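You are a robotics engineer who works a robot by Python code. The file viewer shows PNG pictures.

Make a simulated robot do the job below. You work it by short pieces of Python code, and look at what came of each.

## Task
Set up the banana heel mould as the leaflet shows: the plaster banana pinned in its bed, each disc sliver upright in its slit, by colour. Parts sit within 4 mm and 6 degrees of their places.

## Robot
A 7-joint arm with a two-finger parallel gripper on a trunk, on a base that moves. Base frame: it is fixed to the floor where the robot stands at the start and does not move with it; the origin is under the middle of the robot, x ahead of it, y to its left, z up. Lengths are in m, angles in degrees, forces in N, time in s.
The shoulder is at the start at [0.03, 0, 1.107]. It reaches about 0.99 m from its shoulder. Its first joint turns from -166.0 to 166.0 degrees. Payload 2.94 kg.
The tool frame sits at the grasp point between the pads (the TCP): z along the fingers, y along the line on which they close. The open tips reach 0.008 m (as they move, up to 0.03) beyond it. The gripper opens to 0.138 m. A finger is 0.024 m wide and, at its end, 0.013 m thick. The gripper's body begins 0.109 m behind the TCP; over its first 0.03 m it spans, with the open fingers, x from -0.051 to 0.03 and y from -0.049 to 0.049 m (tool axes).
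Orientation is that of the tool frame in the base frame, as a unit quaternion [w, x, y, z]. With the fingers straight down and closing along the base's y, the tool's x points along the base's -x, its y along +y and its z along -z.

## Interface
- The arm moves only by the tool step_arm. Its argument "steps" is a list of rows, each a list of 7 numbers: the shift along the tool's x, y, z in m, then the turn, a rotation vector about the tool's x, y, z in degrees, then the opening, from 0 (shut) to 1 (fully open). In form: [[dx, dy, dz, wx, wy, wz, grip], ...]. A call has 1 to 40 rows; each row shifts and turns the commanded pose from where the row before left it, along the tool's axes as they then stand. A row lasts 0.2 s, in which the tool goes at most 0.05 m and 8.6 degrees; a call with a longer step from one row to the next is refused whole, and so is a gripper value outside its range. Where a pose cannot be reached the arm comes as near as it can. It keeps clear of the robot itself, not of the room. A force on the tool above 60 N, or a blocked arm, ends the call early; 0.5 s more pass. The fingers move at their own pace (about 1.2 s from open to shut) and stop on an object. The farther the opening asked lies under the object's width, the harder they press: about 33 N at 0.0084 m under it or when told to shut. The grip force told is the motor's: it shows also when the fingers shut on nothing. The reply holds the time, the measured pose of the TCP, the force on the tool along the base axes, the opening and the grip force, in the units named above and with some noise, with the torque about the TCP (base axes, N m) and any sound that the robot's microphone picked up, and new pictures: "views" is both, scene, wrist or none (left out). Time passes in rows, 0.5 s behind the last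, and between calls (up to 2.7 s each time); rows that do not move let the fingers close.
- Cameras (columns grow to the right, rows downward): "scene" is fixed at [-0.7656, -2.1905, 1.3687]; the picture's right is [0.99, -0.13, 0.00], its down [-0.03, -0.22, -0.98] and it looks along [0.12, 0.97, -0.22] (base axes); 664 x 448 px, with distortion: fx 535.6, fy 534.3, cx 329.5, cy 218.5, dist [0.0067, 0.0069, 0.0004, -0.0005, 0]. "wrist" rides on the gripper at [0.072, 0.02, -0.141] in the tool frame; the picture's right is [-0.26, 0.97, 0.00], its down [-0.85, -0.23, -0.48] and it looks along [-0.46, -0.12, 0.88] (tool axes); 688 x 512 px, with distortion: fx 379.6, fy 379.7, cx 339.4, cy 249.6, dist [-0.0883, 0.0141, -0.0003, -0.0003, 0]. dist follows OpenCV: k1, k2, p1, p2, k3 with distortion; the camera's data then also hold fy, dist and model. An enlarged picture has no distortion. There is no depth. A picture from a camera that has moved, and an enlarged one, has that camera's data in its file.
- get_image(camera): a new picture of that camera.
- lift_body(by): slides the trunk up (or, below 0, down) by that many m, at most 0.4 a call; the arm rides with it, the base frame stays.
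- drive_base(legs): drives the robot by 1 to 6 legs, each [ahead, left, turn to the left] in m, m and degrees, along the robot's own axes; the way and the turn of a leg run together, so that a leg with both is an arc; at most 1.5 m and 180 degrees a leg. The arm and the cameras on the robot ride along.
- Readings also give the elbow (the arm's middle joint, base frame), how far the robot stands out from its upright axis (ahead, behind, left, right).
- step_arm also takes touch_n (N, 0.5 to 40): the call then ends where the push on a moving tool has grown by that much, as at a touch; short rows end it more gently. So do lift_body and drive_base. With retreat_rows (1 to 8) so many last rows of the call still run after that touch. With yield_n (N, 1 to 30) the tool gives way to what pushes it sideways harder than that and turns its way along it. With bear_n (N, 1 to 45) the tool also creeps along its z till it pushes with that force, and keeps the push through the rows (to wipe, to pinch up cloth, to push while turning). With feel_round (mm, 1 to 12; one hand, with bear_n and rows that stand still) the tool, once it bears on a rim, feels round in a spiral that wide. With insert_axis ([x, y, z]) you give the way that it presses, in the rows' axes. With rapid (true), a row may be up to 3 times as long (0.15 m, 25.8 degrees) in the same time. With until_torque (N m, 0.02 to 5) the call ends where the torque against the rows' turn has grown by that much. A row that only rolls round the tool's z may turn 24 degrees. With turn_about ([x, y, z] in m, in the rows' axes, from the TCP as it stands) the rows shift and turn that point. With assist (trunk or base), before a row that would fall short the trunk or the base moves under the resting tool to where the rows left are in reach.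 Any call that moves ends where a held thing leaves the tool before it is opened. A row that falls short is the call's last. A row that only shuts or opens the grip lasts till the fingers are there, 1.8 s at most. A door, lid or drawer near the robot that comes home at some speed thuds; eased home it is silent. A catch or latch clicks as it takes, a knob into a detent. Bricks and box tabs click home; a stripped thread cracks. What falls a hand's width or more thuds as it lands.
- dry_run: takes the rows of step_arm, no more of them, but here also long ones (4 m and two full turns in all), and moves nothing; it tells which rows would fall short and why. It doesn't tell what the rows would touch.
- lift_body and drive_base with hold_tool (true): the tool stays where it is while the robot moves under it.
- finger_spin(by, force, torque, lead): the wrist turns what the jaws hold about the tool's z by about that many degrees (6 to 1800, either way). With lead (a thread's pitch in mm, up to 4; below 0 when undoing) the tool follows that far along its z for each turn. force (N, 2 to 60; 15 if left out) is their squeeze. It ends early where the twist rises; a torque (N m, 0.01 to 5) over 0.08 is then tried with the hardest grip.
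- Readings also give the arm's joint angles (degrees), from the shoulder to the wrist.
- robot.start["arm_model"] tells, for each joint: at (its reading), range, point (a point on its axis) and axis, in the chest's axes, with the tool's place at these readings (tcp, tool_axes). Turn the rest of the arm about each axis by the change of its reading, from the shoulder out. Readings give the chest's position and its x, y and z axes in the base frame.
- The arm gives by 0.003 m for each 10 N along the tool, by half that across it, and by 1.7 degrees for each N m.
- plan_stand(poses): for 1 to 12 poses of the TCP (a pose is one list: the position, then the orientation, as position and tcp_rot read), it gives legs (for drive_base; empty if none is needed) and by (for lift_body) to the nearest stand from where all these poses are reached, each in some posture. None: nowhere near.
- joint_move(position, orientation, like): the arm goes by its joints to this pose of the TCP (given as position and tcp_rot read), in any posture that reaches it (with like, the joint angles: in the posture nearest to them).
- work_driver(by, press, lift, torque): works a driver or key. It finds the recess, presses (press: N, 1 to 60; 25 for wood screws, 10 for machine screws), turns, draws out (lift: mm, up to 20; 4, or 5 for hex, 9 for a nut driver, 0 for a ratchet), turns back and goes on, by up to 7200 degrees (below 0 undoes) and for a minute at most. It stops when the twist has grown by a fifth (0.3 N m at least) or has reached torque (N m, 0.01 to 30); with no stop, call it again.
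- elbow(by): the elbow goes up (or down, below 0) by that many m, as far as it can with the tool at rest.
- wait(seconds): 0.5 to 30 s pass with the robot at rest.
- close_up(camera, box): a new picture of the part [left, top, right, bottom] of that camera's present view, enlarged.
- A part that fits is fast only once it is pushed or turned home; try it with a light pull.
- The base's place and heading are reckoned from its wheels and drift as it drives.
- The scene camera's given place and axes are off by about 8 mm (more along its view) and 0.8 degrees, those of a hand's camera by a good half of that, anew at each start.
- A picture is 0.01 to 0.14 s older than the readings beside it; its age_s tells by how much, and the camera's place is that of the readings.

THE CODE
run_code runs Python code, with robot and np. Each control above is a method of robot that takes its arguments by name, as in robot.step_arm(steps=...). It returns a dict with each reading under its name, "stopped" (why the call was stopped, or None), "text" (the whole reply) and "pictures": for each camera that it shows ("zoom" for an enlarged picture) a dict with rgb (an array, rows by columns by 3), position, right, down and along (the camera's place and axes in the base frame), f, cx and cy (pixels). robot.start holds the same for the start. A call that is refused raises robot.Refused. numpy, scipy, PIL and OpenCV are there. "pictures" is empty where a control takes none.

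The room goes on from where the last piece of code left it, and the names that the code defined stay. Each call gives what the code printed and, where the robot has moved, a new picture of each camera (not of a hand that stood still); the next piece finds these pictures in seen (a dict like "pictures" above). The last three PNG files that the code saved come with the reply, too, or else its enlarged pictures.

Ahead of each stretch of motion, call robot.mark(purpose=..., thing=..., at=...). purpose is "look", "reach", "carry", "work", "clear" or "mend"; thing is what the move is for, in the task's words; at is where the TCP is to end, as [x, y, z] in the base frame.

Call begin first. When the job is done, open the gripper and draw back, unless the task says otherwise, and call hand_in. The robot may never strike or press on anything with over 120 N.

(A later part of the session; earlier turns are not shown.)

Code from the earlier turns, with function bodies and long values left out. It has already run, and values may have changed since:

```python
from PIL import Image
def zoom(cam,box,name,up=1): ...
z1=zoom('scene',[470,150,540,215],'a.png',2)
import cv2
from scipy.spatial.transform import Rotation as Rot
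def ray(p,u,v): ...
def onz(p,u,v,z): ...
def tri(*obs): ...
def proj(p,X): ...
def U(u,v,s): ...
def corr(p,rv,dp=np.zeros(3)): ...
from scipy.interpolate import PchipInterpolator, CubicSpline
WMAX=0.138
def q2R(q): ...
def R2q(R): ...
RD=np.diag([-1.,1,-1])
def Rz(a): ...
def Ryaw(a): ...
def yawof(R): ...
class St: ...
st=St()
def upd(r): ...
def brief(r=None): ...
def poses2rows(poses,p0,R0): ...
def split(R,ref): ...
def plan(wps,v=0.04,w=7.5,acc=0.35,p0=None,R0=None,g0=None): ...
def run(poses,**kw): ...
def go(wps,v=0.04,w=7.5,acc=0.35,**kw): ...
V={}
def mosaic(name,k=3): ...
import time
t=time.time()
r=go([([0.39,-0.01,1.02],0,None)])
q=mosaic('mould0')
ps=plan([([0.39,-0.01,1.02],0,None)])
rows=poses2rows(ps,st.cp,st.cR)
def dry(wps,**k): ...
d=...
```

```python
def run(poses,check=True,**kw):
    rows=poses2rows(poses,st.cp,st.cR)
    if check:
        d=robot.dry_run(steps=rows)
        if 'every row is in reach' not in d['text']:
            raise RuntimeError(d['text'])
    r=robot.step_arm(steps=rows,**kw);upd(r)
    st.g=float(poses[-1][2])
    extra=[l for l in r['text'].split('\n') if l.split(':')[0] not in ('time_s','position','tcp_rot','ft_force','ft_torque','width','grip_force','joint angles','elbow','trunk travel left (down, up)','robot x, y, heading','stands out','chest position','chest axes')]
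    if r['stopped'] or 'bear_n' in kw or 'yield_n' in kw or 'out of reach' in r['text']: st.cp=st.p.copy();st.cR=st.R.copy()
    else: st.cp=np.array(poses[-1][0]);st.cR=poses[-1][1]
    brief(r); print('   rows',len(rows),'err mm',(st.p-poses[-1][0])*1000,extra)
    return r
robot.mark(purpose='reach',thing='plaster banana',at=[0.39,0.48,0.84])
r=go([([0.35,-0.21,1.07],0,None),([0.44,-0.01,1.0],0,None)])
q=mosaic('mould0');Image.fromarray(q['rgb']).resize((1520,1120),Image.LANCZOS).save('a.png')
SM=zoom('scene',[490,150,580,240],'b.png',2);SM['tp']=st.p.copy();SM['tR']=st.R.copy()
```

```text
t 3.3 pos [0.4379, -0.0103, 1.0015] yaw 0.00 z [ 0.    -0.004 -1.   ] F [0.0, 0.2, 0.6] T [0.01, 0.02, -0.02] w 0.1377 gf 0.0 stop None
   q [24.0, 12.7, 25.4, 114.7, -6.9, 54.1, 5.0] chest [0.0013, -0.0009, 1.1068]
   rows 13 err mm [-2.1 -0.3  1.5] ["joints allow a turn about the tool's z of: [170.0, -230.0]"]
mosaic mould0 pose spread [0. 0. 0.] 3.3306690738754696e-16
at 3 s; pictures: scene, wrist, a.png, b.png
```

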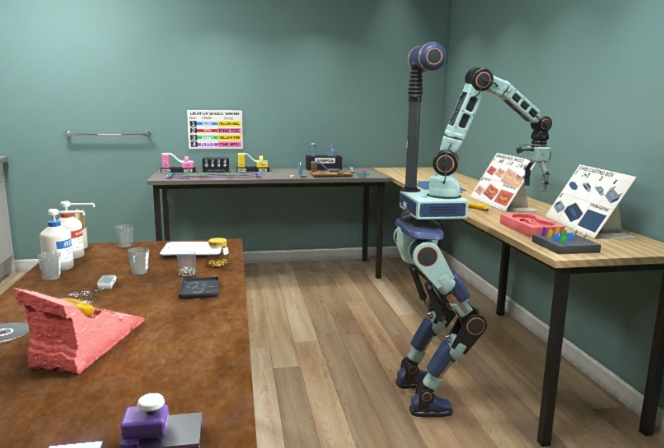

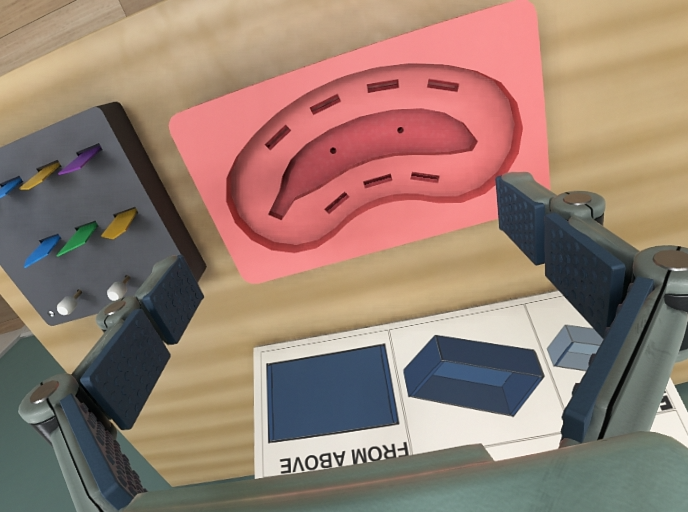

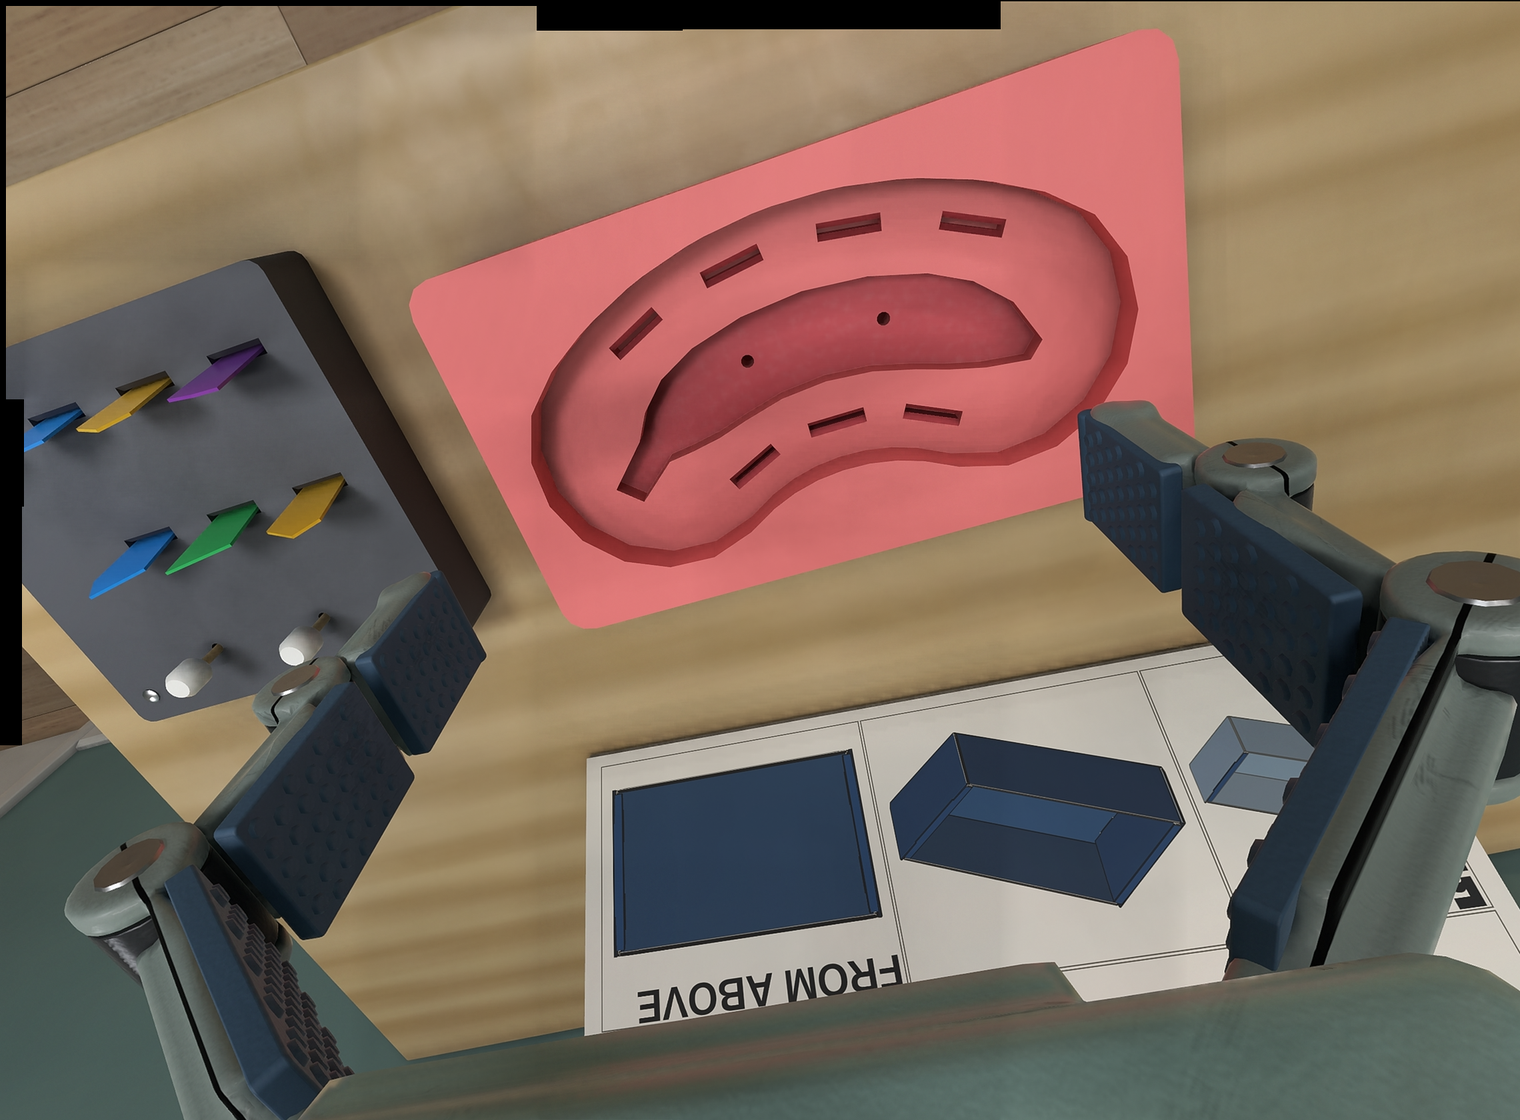

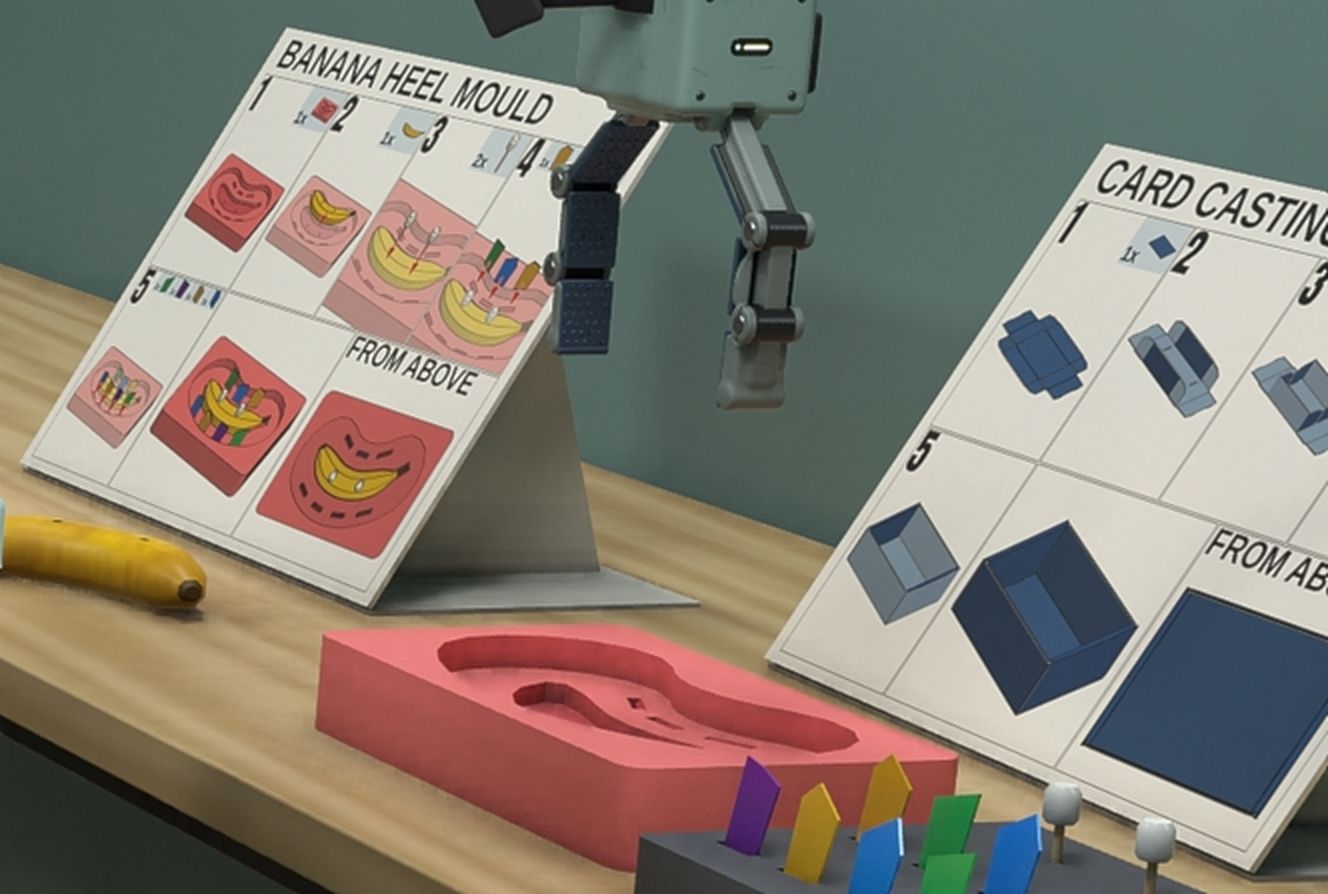

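```python
ZM1=zoom('wrist',[255,85,370,171],'a.png',2)
ZM2=zoom('wrist',[318,150,445,245],'b.png',2)
# rectified leaflet from the first scene zoom
src=np.float32([U(553,38,2),U(1093,152,2),U(668,838,2),U(184,640,2)])
Hm=cv2.getPerspectiveTransform(src,np.float32([[0,0],[1800,0],[1800,1150],[0,1150]]))
Image.fromarray(cv2.warpPerspective(z1['rgb'],Hm,(1800,1150),flags=cv2.INTER_CUBIC)).save('c.png')
```

```text
at 3 s; pictures: a.png, b.png, c.png
```

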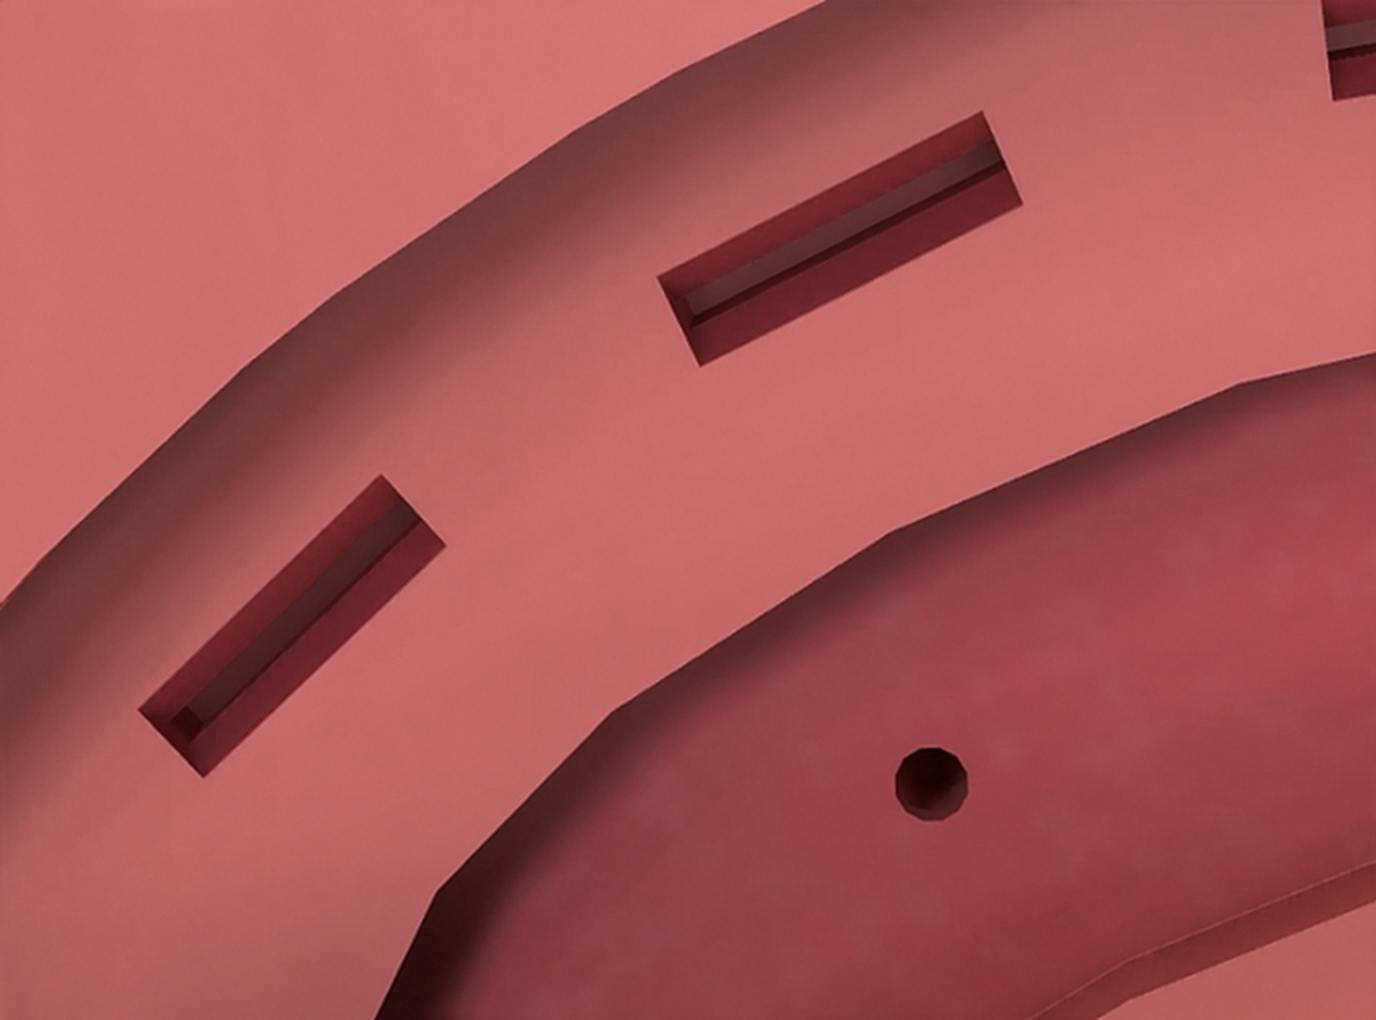

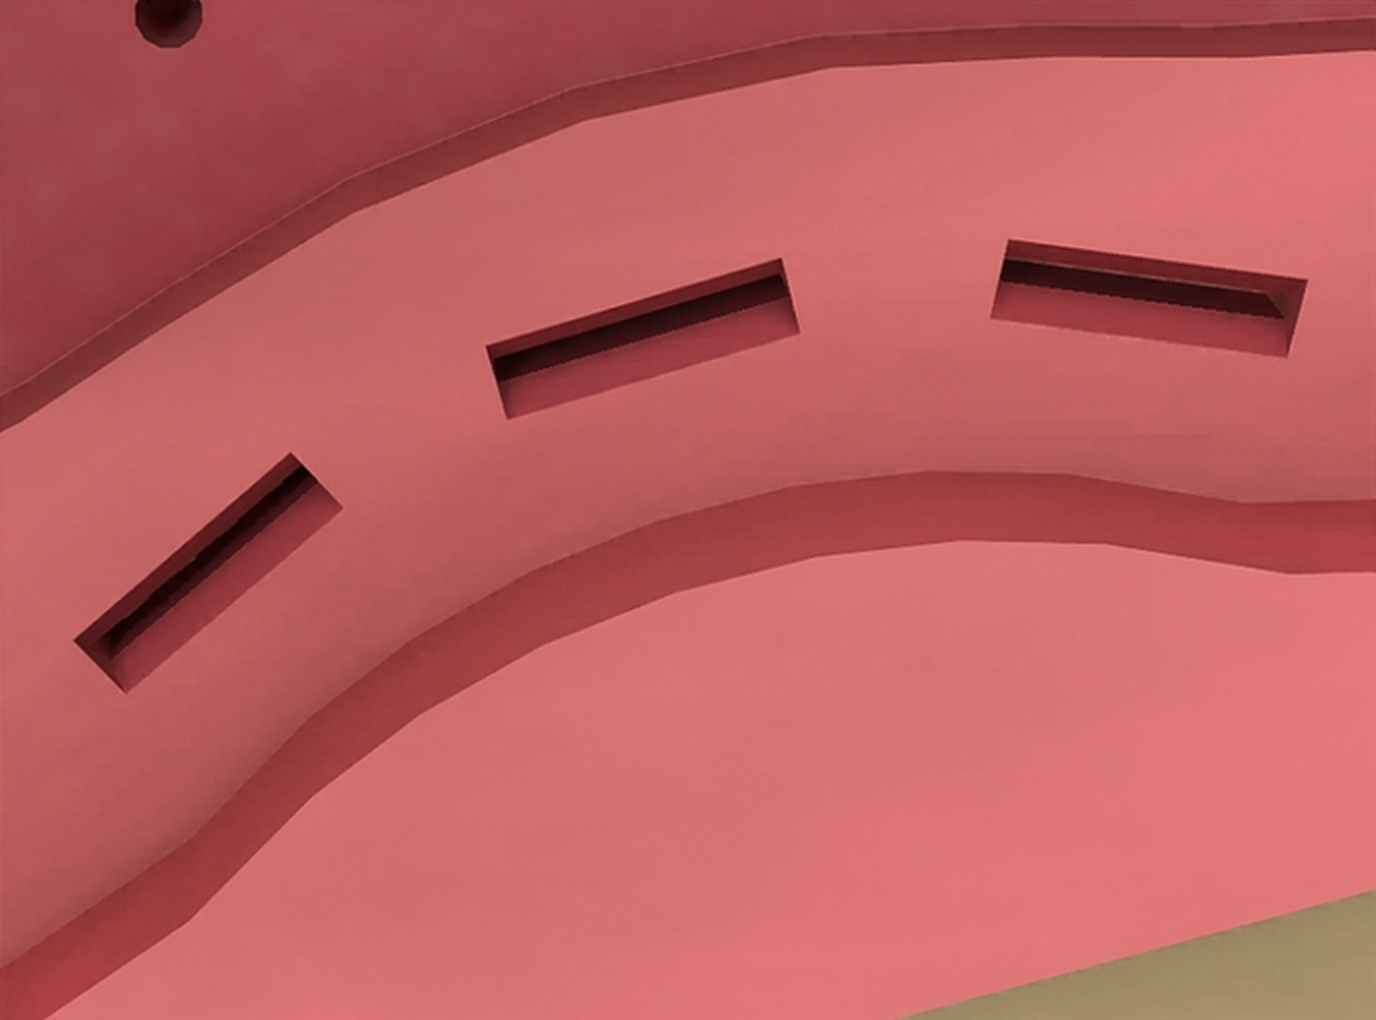

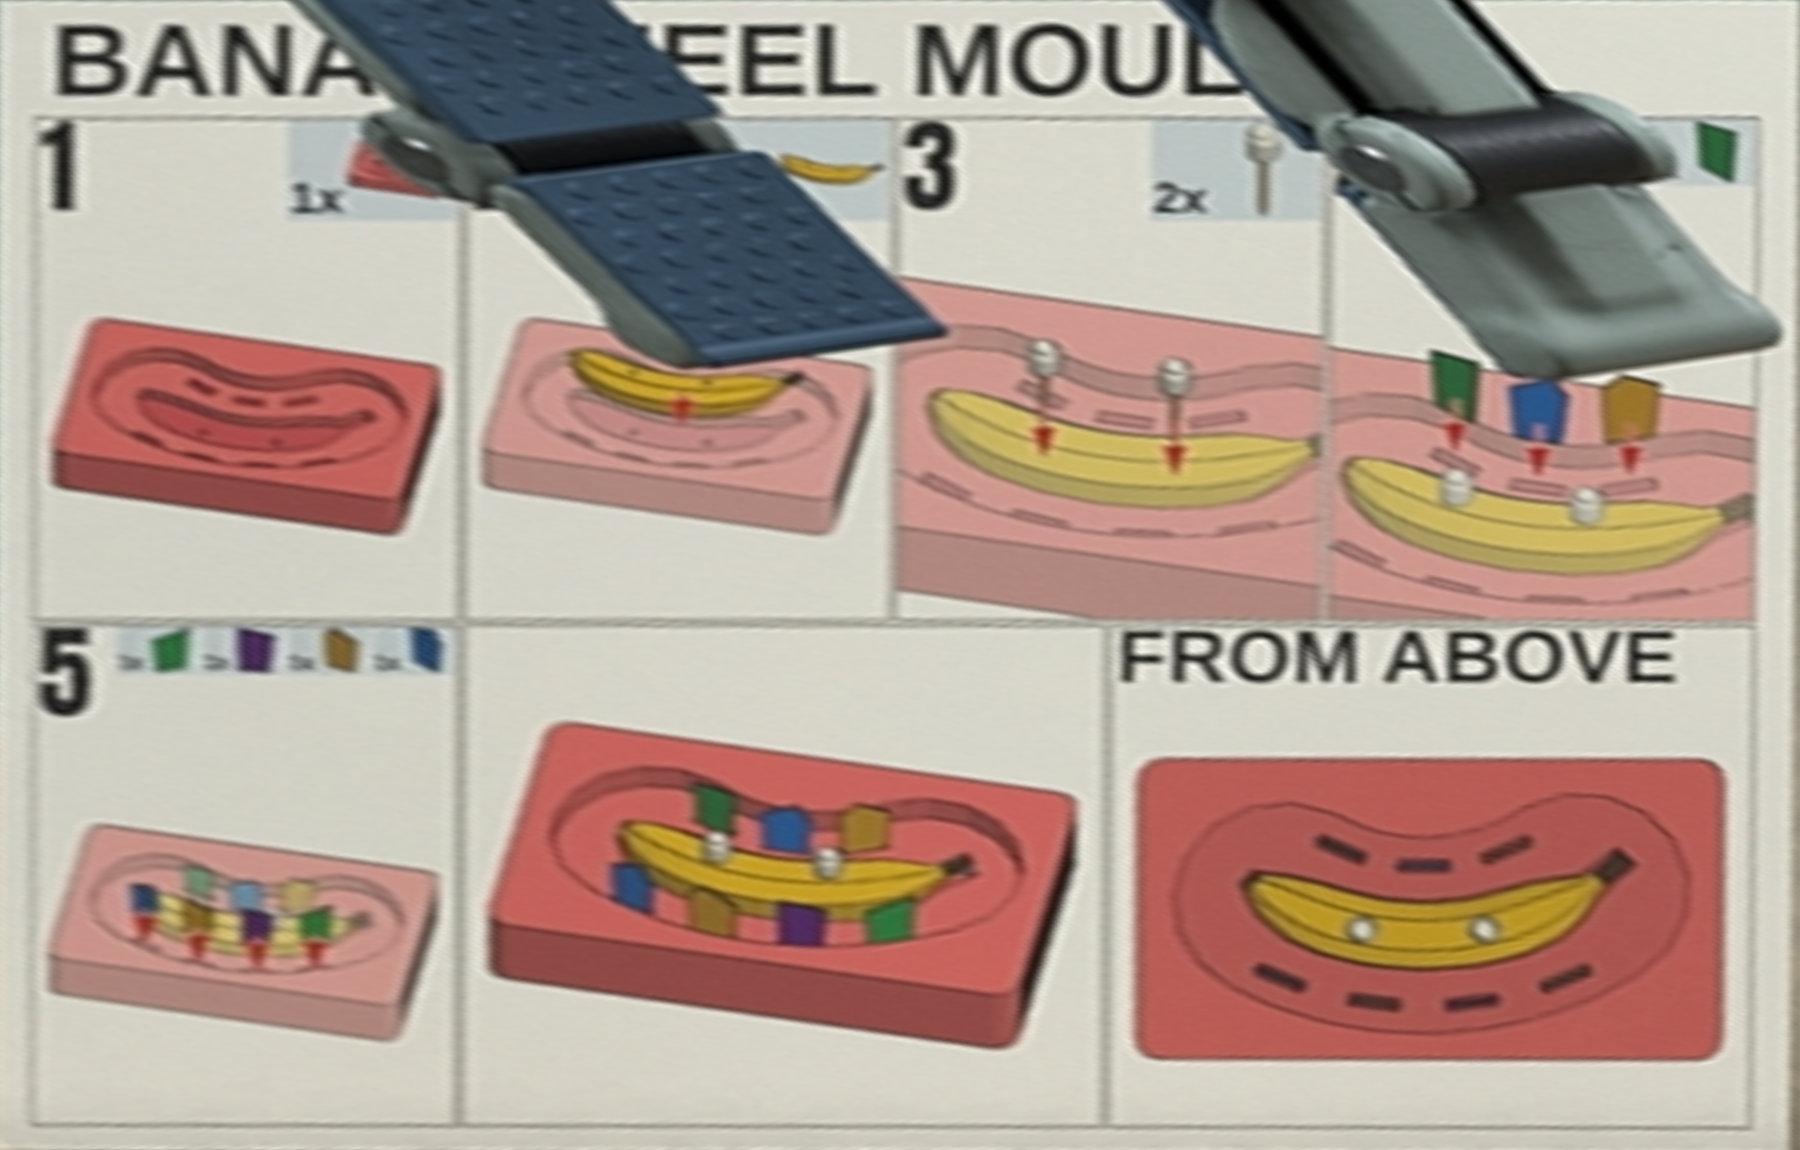

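```python
# sharp enlargements of the mould and rack for later measuring
Z0=[]
for box in [[255,85,370,171],[355,60,470,146],[255,160,370,246],[350,140,465,226],[10,125,125,211],[15,195,145,291],[35,255,150,341]]:
    p=robot.close_up(camera='wrist',box=box)['pictures']['zoom'];p['tp']=st.p.copy();p['tR']=st.R.copy();Z0.append(p)
robot.mark(purpose='reach',thing='plaster banana',at=[0.39,0.48,0.84])
r=go([([0.42,0.24,1.01],-3,None),([0.35,0.47,1.01],-10,None)])
q=mosaic('ban0');Image.fromarray(q['rgb']).resize((1520,1120),Image.LANCZOS).save('a.png')
```

```text
t 6.8 pos [0.3487, 0.4666, 1.0129] yaw -9.76 z [-0.004   0.0003 -1.    ] F [-0.2, 0.3, 0.1] T [0.0, 0.02, 0.04] w 0.1377 gf 0.1 stop None
   q [-34.9, 37.7, 32.9, 78.3, -20.6, 70.0, 79.2] chest [0.0013, -0.001, 1.1073]
   rows 15 err mm [-1.3 -3.4  2.9] ["joints allow a turn about the tool's z of: [110.0, -270.0]"]
mosaic ban0 pose spread [0. 0. 0.] 2.220446049250313e-16
at 7 s; pictures: scene, wrist, a.png
```

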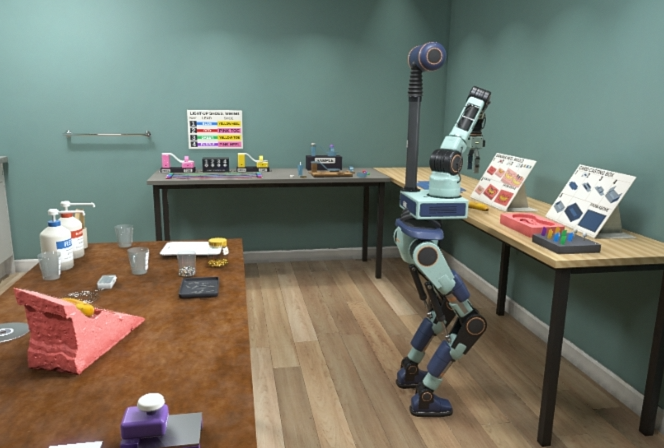

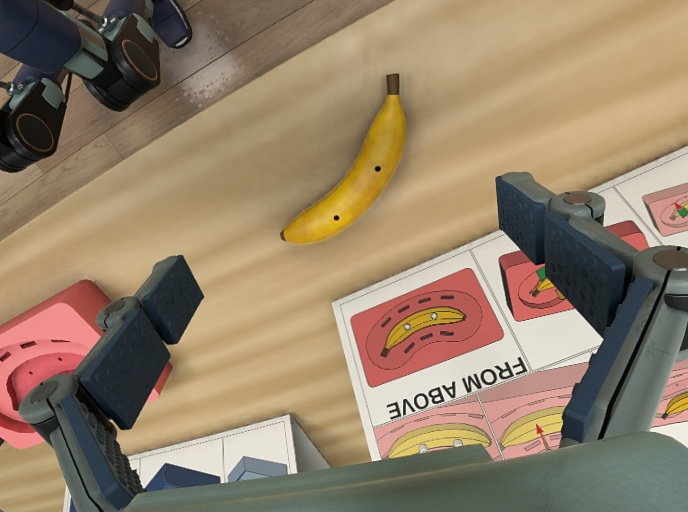

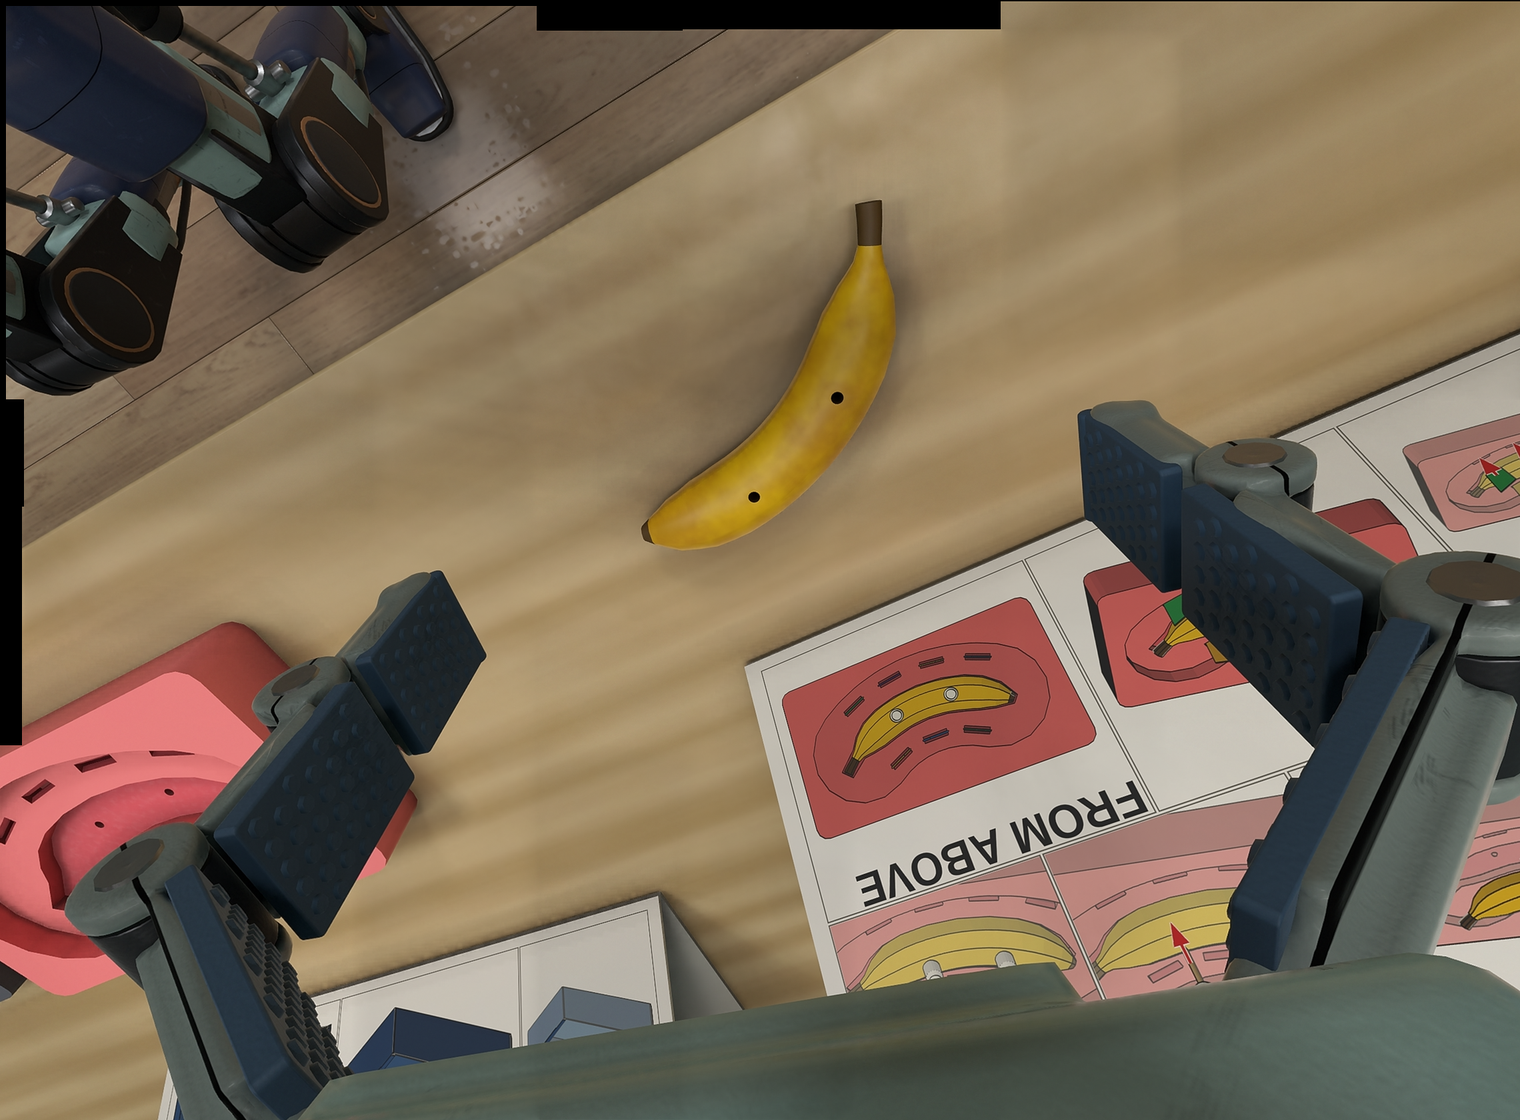

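```python
def camR(p): return np.stack([p['right'],p['down'],p['along']],1)
print(r['pictures'].keys())
for k,q in V.items():
    print(k,q['tR'].T@(q['position']-q['tp']),(q['tR'].T@camR(q)).T.ravel())
print(seen['wrist']['position'],V['ban0']['position'],robot.get_image(camera='wrist')['pictures']['wrist']['position'])
p=robot.close_up(camera='wrist',box=[365,285,485,375])['pictures']['zoom']
Image.fromarray(p['rgb'][::-1,::-1]).resize((1376,1020),Image.LANCZOS).save('a.png')
ims=[robot.close_up(camera='scene',box=[470,150,540,215])['pictures']['zoom']['rgb'].astype(float) for i in range(4)]
im=np.mean(ims,0).astype(np.uint8)
Image.fromarray(cv2.warpPerspective(im,Hm,(1800,1150),flags=cv2.INTER_CUBIC)).save('c.png')
p=robot.close_up(camera='wrist',box=[600,170,688,240])['pictures']['zoom']
Image.fromarray(p['rgb'][::-1,::-1]).save('b.png')
```

```text
dict_keys([])
start [ 0.0723  0.0198 -0.1423] [-0.263   0.9648 -0.0005 -0.8497 -0.2318 -0.4733 -0.4568 -0.124   0.8809]
mould0 [ 0.0731  0.0189 -0.1418] [-0.2617  0.9652 -0.0013 -0.8491 -0.2308 -0.4752 -0.4589 -0.1234  0.8799]
ban0 [ 0.0742  0.0229 -0.14  ] [-0.2634  0.9647 -0.0001 -0.8477 -0.2314 -0.4773 -0.4605 -0.1258  0.8787]
[0.28   0.5017 1.1532] [0.28   0.5017 1.1532] [0.28   0.5017 1.1532]
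at 7 s; pictures: a.png, c.png, b.png
```

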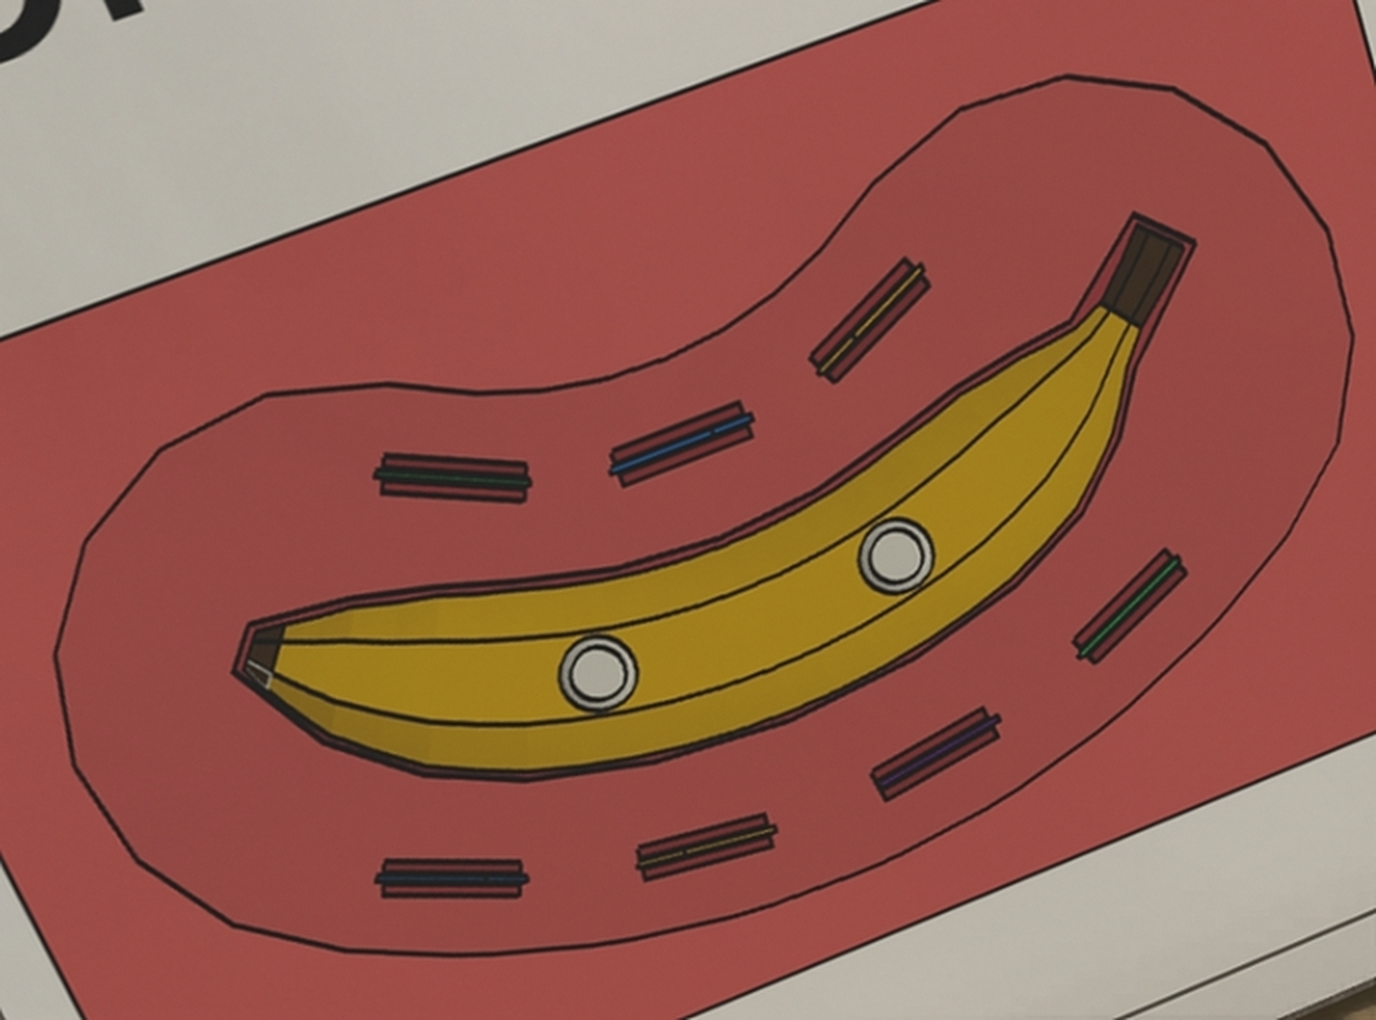

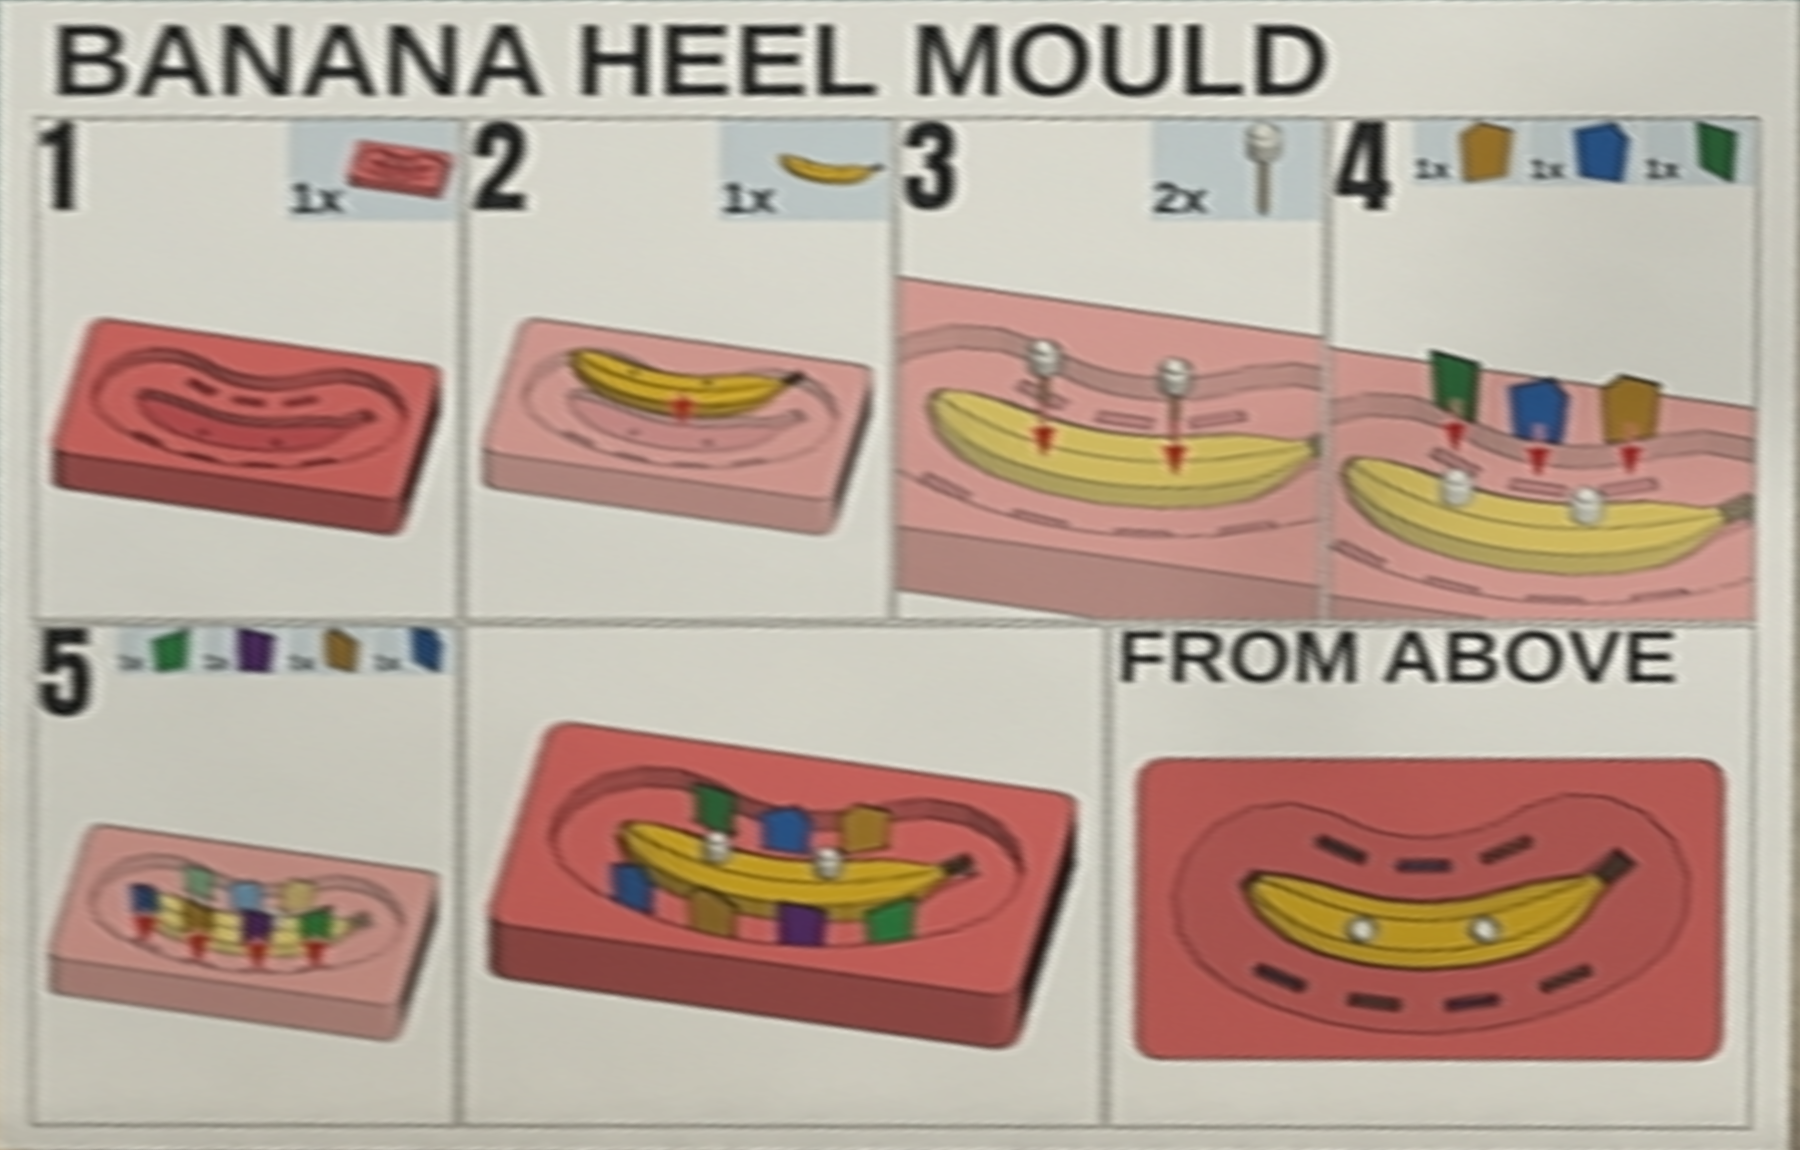

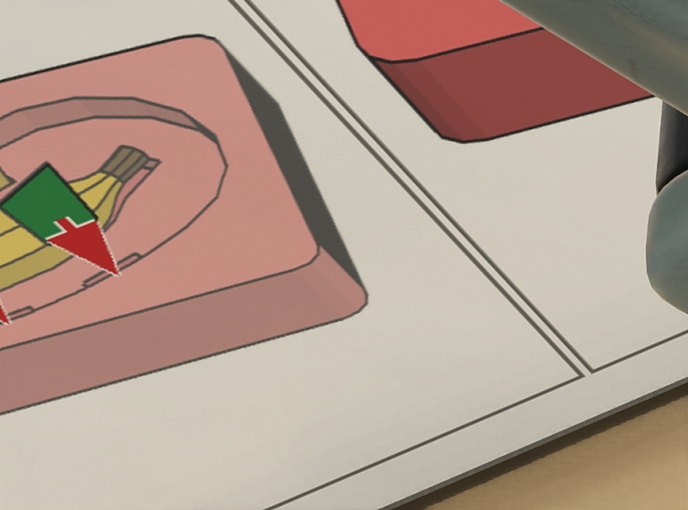

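```python
from scipy.optimize import least_squares
from PIL import ImageDraw
def crop(name,box,s,fn=None,grid=50):
    """box in mosaic px; grid labelled in mosaic px"""
    q=V[name] if isinstance(name,str) else name
    im=Image.fromarray(q['rgb']).crop(box);im=im.resize((int(im.width*s),int(im.height*s)),Image.BICUBIC)
    if fn: im.save(fn)
    return im
def subpix(q,u,v,win=5):
    g=cv2.cvtColor(q['rgb'],cv2.COLOR_RGB2GRAY).astype(np.float32)
    c=cv2.cornerSubPix(g,np.float32([[[u,v]]]),(win,win),(-1,-1),(3,50,1e-3));return c[0,0].astype(float)
def blob(q,u,v,rad=14,dark=True):
    g=q['rgb'].astype(float).max(2) if dark else -q['rgb'].astype(float).min(2)
    for _ in range(2):
        x0,y0=int(round(u))-rad,int(round(v))-rad;P=g[y0:y0+2*rad+1,x0:x0+2*rad+1]
        bg=np.median(np.r_[P[0],P[-1],P[:,0],P[:,-1]]);fg=np.percentile(P,3)
        w_=np.clip(((bg-P)/(bg-fg)-0.25)/0.2,0,1);yy,xx=np.mgrid[:P.shape[0],:P.shape[1]]
        u,v=x0+(w_*xx).sum()/w_.sum(),y0+(w_*yy).sum()/w_.sum()
    return np.array([u,v])
OBS={}
def add(view,name,u,v,mode='c',s=1.5,win=5):
    q=V[view];u,v=(u+0.5)*s-0.5,(v+0.5)*s-0.5
    OBS[(view,name)]=subpix(q,u,v,win) if mode=='c' else blob(q,u,v,rad=max(14,win)) if mode=='b' else np.array([u,v])
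def sheet(keys,fn,rad=20,s=4,cols=9):
    n=len(keys);W_=2*rad*s;im=Image.new('RGB',(cols*W_,((n+cols-1)//cols)*W_))
    for i,k in enumerate(keys):
        u,v=OBS[k];M=np.array([[s,0,W_/2-s*u],[0,s,W_/2-s*v]])
        t=Image.fromarray(cv2.warpAffine(V[k[0]]['rgb'],M,(W_,W_),flags=cv2.INTER_CUBIC));d=ImageDraw.Draw(t)
        d.ellipse([W_/2-2,W_/2-2,W_/2+2,W_/2+2],fill=(0,255,255));d.text((2,2),k[0]+' '+k[1],fill=(255,255,255))
        im.paste(t,((i%cols)*W_,(i//cols)*W_))
    im.save(fn)
# slit corners: a=(-x,-y) b=(-x,+y) c=(+x,+y) d=(+x,-y); O1..O4, I1..I3 from +y to -y
sl={'O1':[(942,211),(1006,219),(1003,237),(939,229)],'O2':[(816,222),(880,213),(882,231),(818,241)],'O3':[(700,273),(756,244),(763,260),(707,288)],'O4':[(610,348),(652,308),(663,320),(621,360)],
    'I1':[(906,404),(963,411),(959,425),(903,418)],'I2':[(808,423),(863,407),(867,421),(812,436)],'I3':[(730,478),(771,444),(780,454),(740,488)]}
for k,c in sl.items():
    for n,(u,v) in zip('abcd',c): add('mould0',k+n,u,v)
add('mould0','H1',883,318,'b');add('mould0','H2',747,361,'b')
add('mould0','stemA',617,489);add('mould0','stemB',644,502)
add('mould0','screw2',151,696,'m');add('mould0','card0',587,758);add('mould0','cardin',601,767)
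add('mould0','Ptip',168,401,'m');add('mould0','G2tip',166,573,'m');add('mould0','B2tip',90,598,'m')
add('mould0','cblue',612,792);add('mould0','cblue2',852,749)
add('start','screw2',773,783,'m');add('start','card0',1031,819);add('start','cblue',1060,844);add('start','cblue2',1243,816)
add('start','stemA',1145,655);add('start','stemB',1160,661)
for n,(u,v) in zip('abcd',[(1409,500),(1447,503),(1442,513),(1404,509)]): add('start','O1'+n,u,v,win=4)
for n,(u,v) in zip('abcd',[(1329,506),(1369,501),(1367,510),(1326,515)]): add('start','O2'+n,u,v,win=4)
add('ban0','H1',169,792,'b');add('ban0','H2',99,825,'b')
for n,(u,v) in zip('abcd',[(80,761),(116,754),(110,764),(74,772)]): add('ban0','O2'+n,u,v,win=4)
add('ban0','BH1',754,497,'b');add('ban0','BH2',837,398,'b')
for k in ['Ptip','G2tip','B2tip','cardin']: OBS.pop(('mould0',k))
sheet(list(OBS),'a.png')
```

```text
at 7 s; pictures: a.png
```

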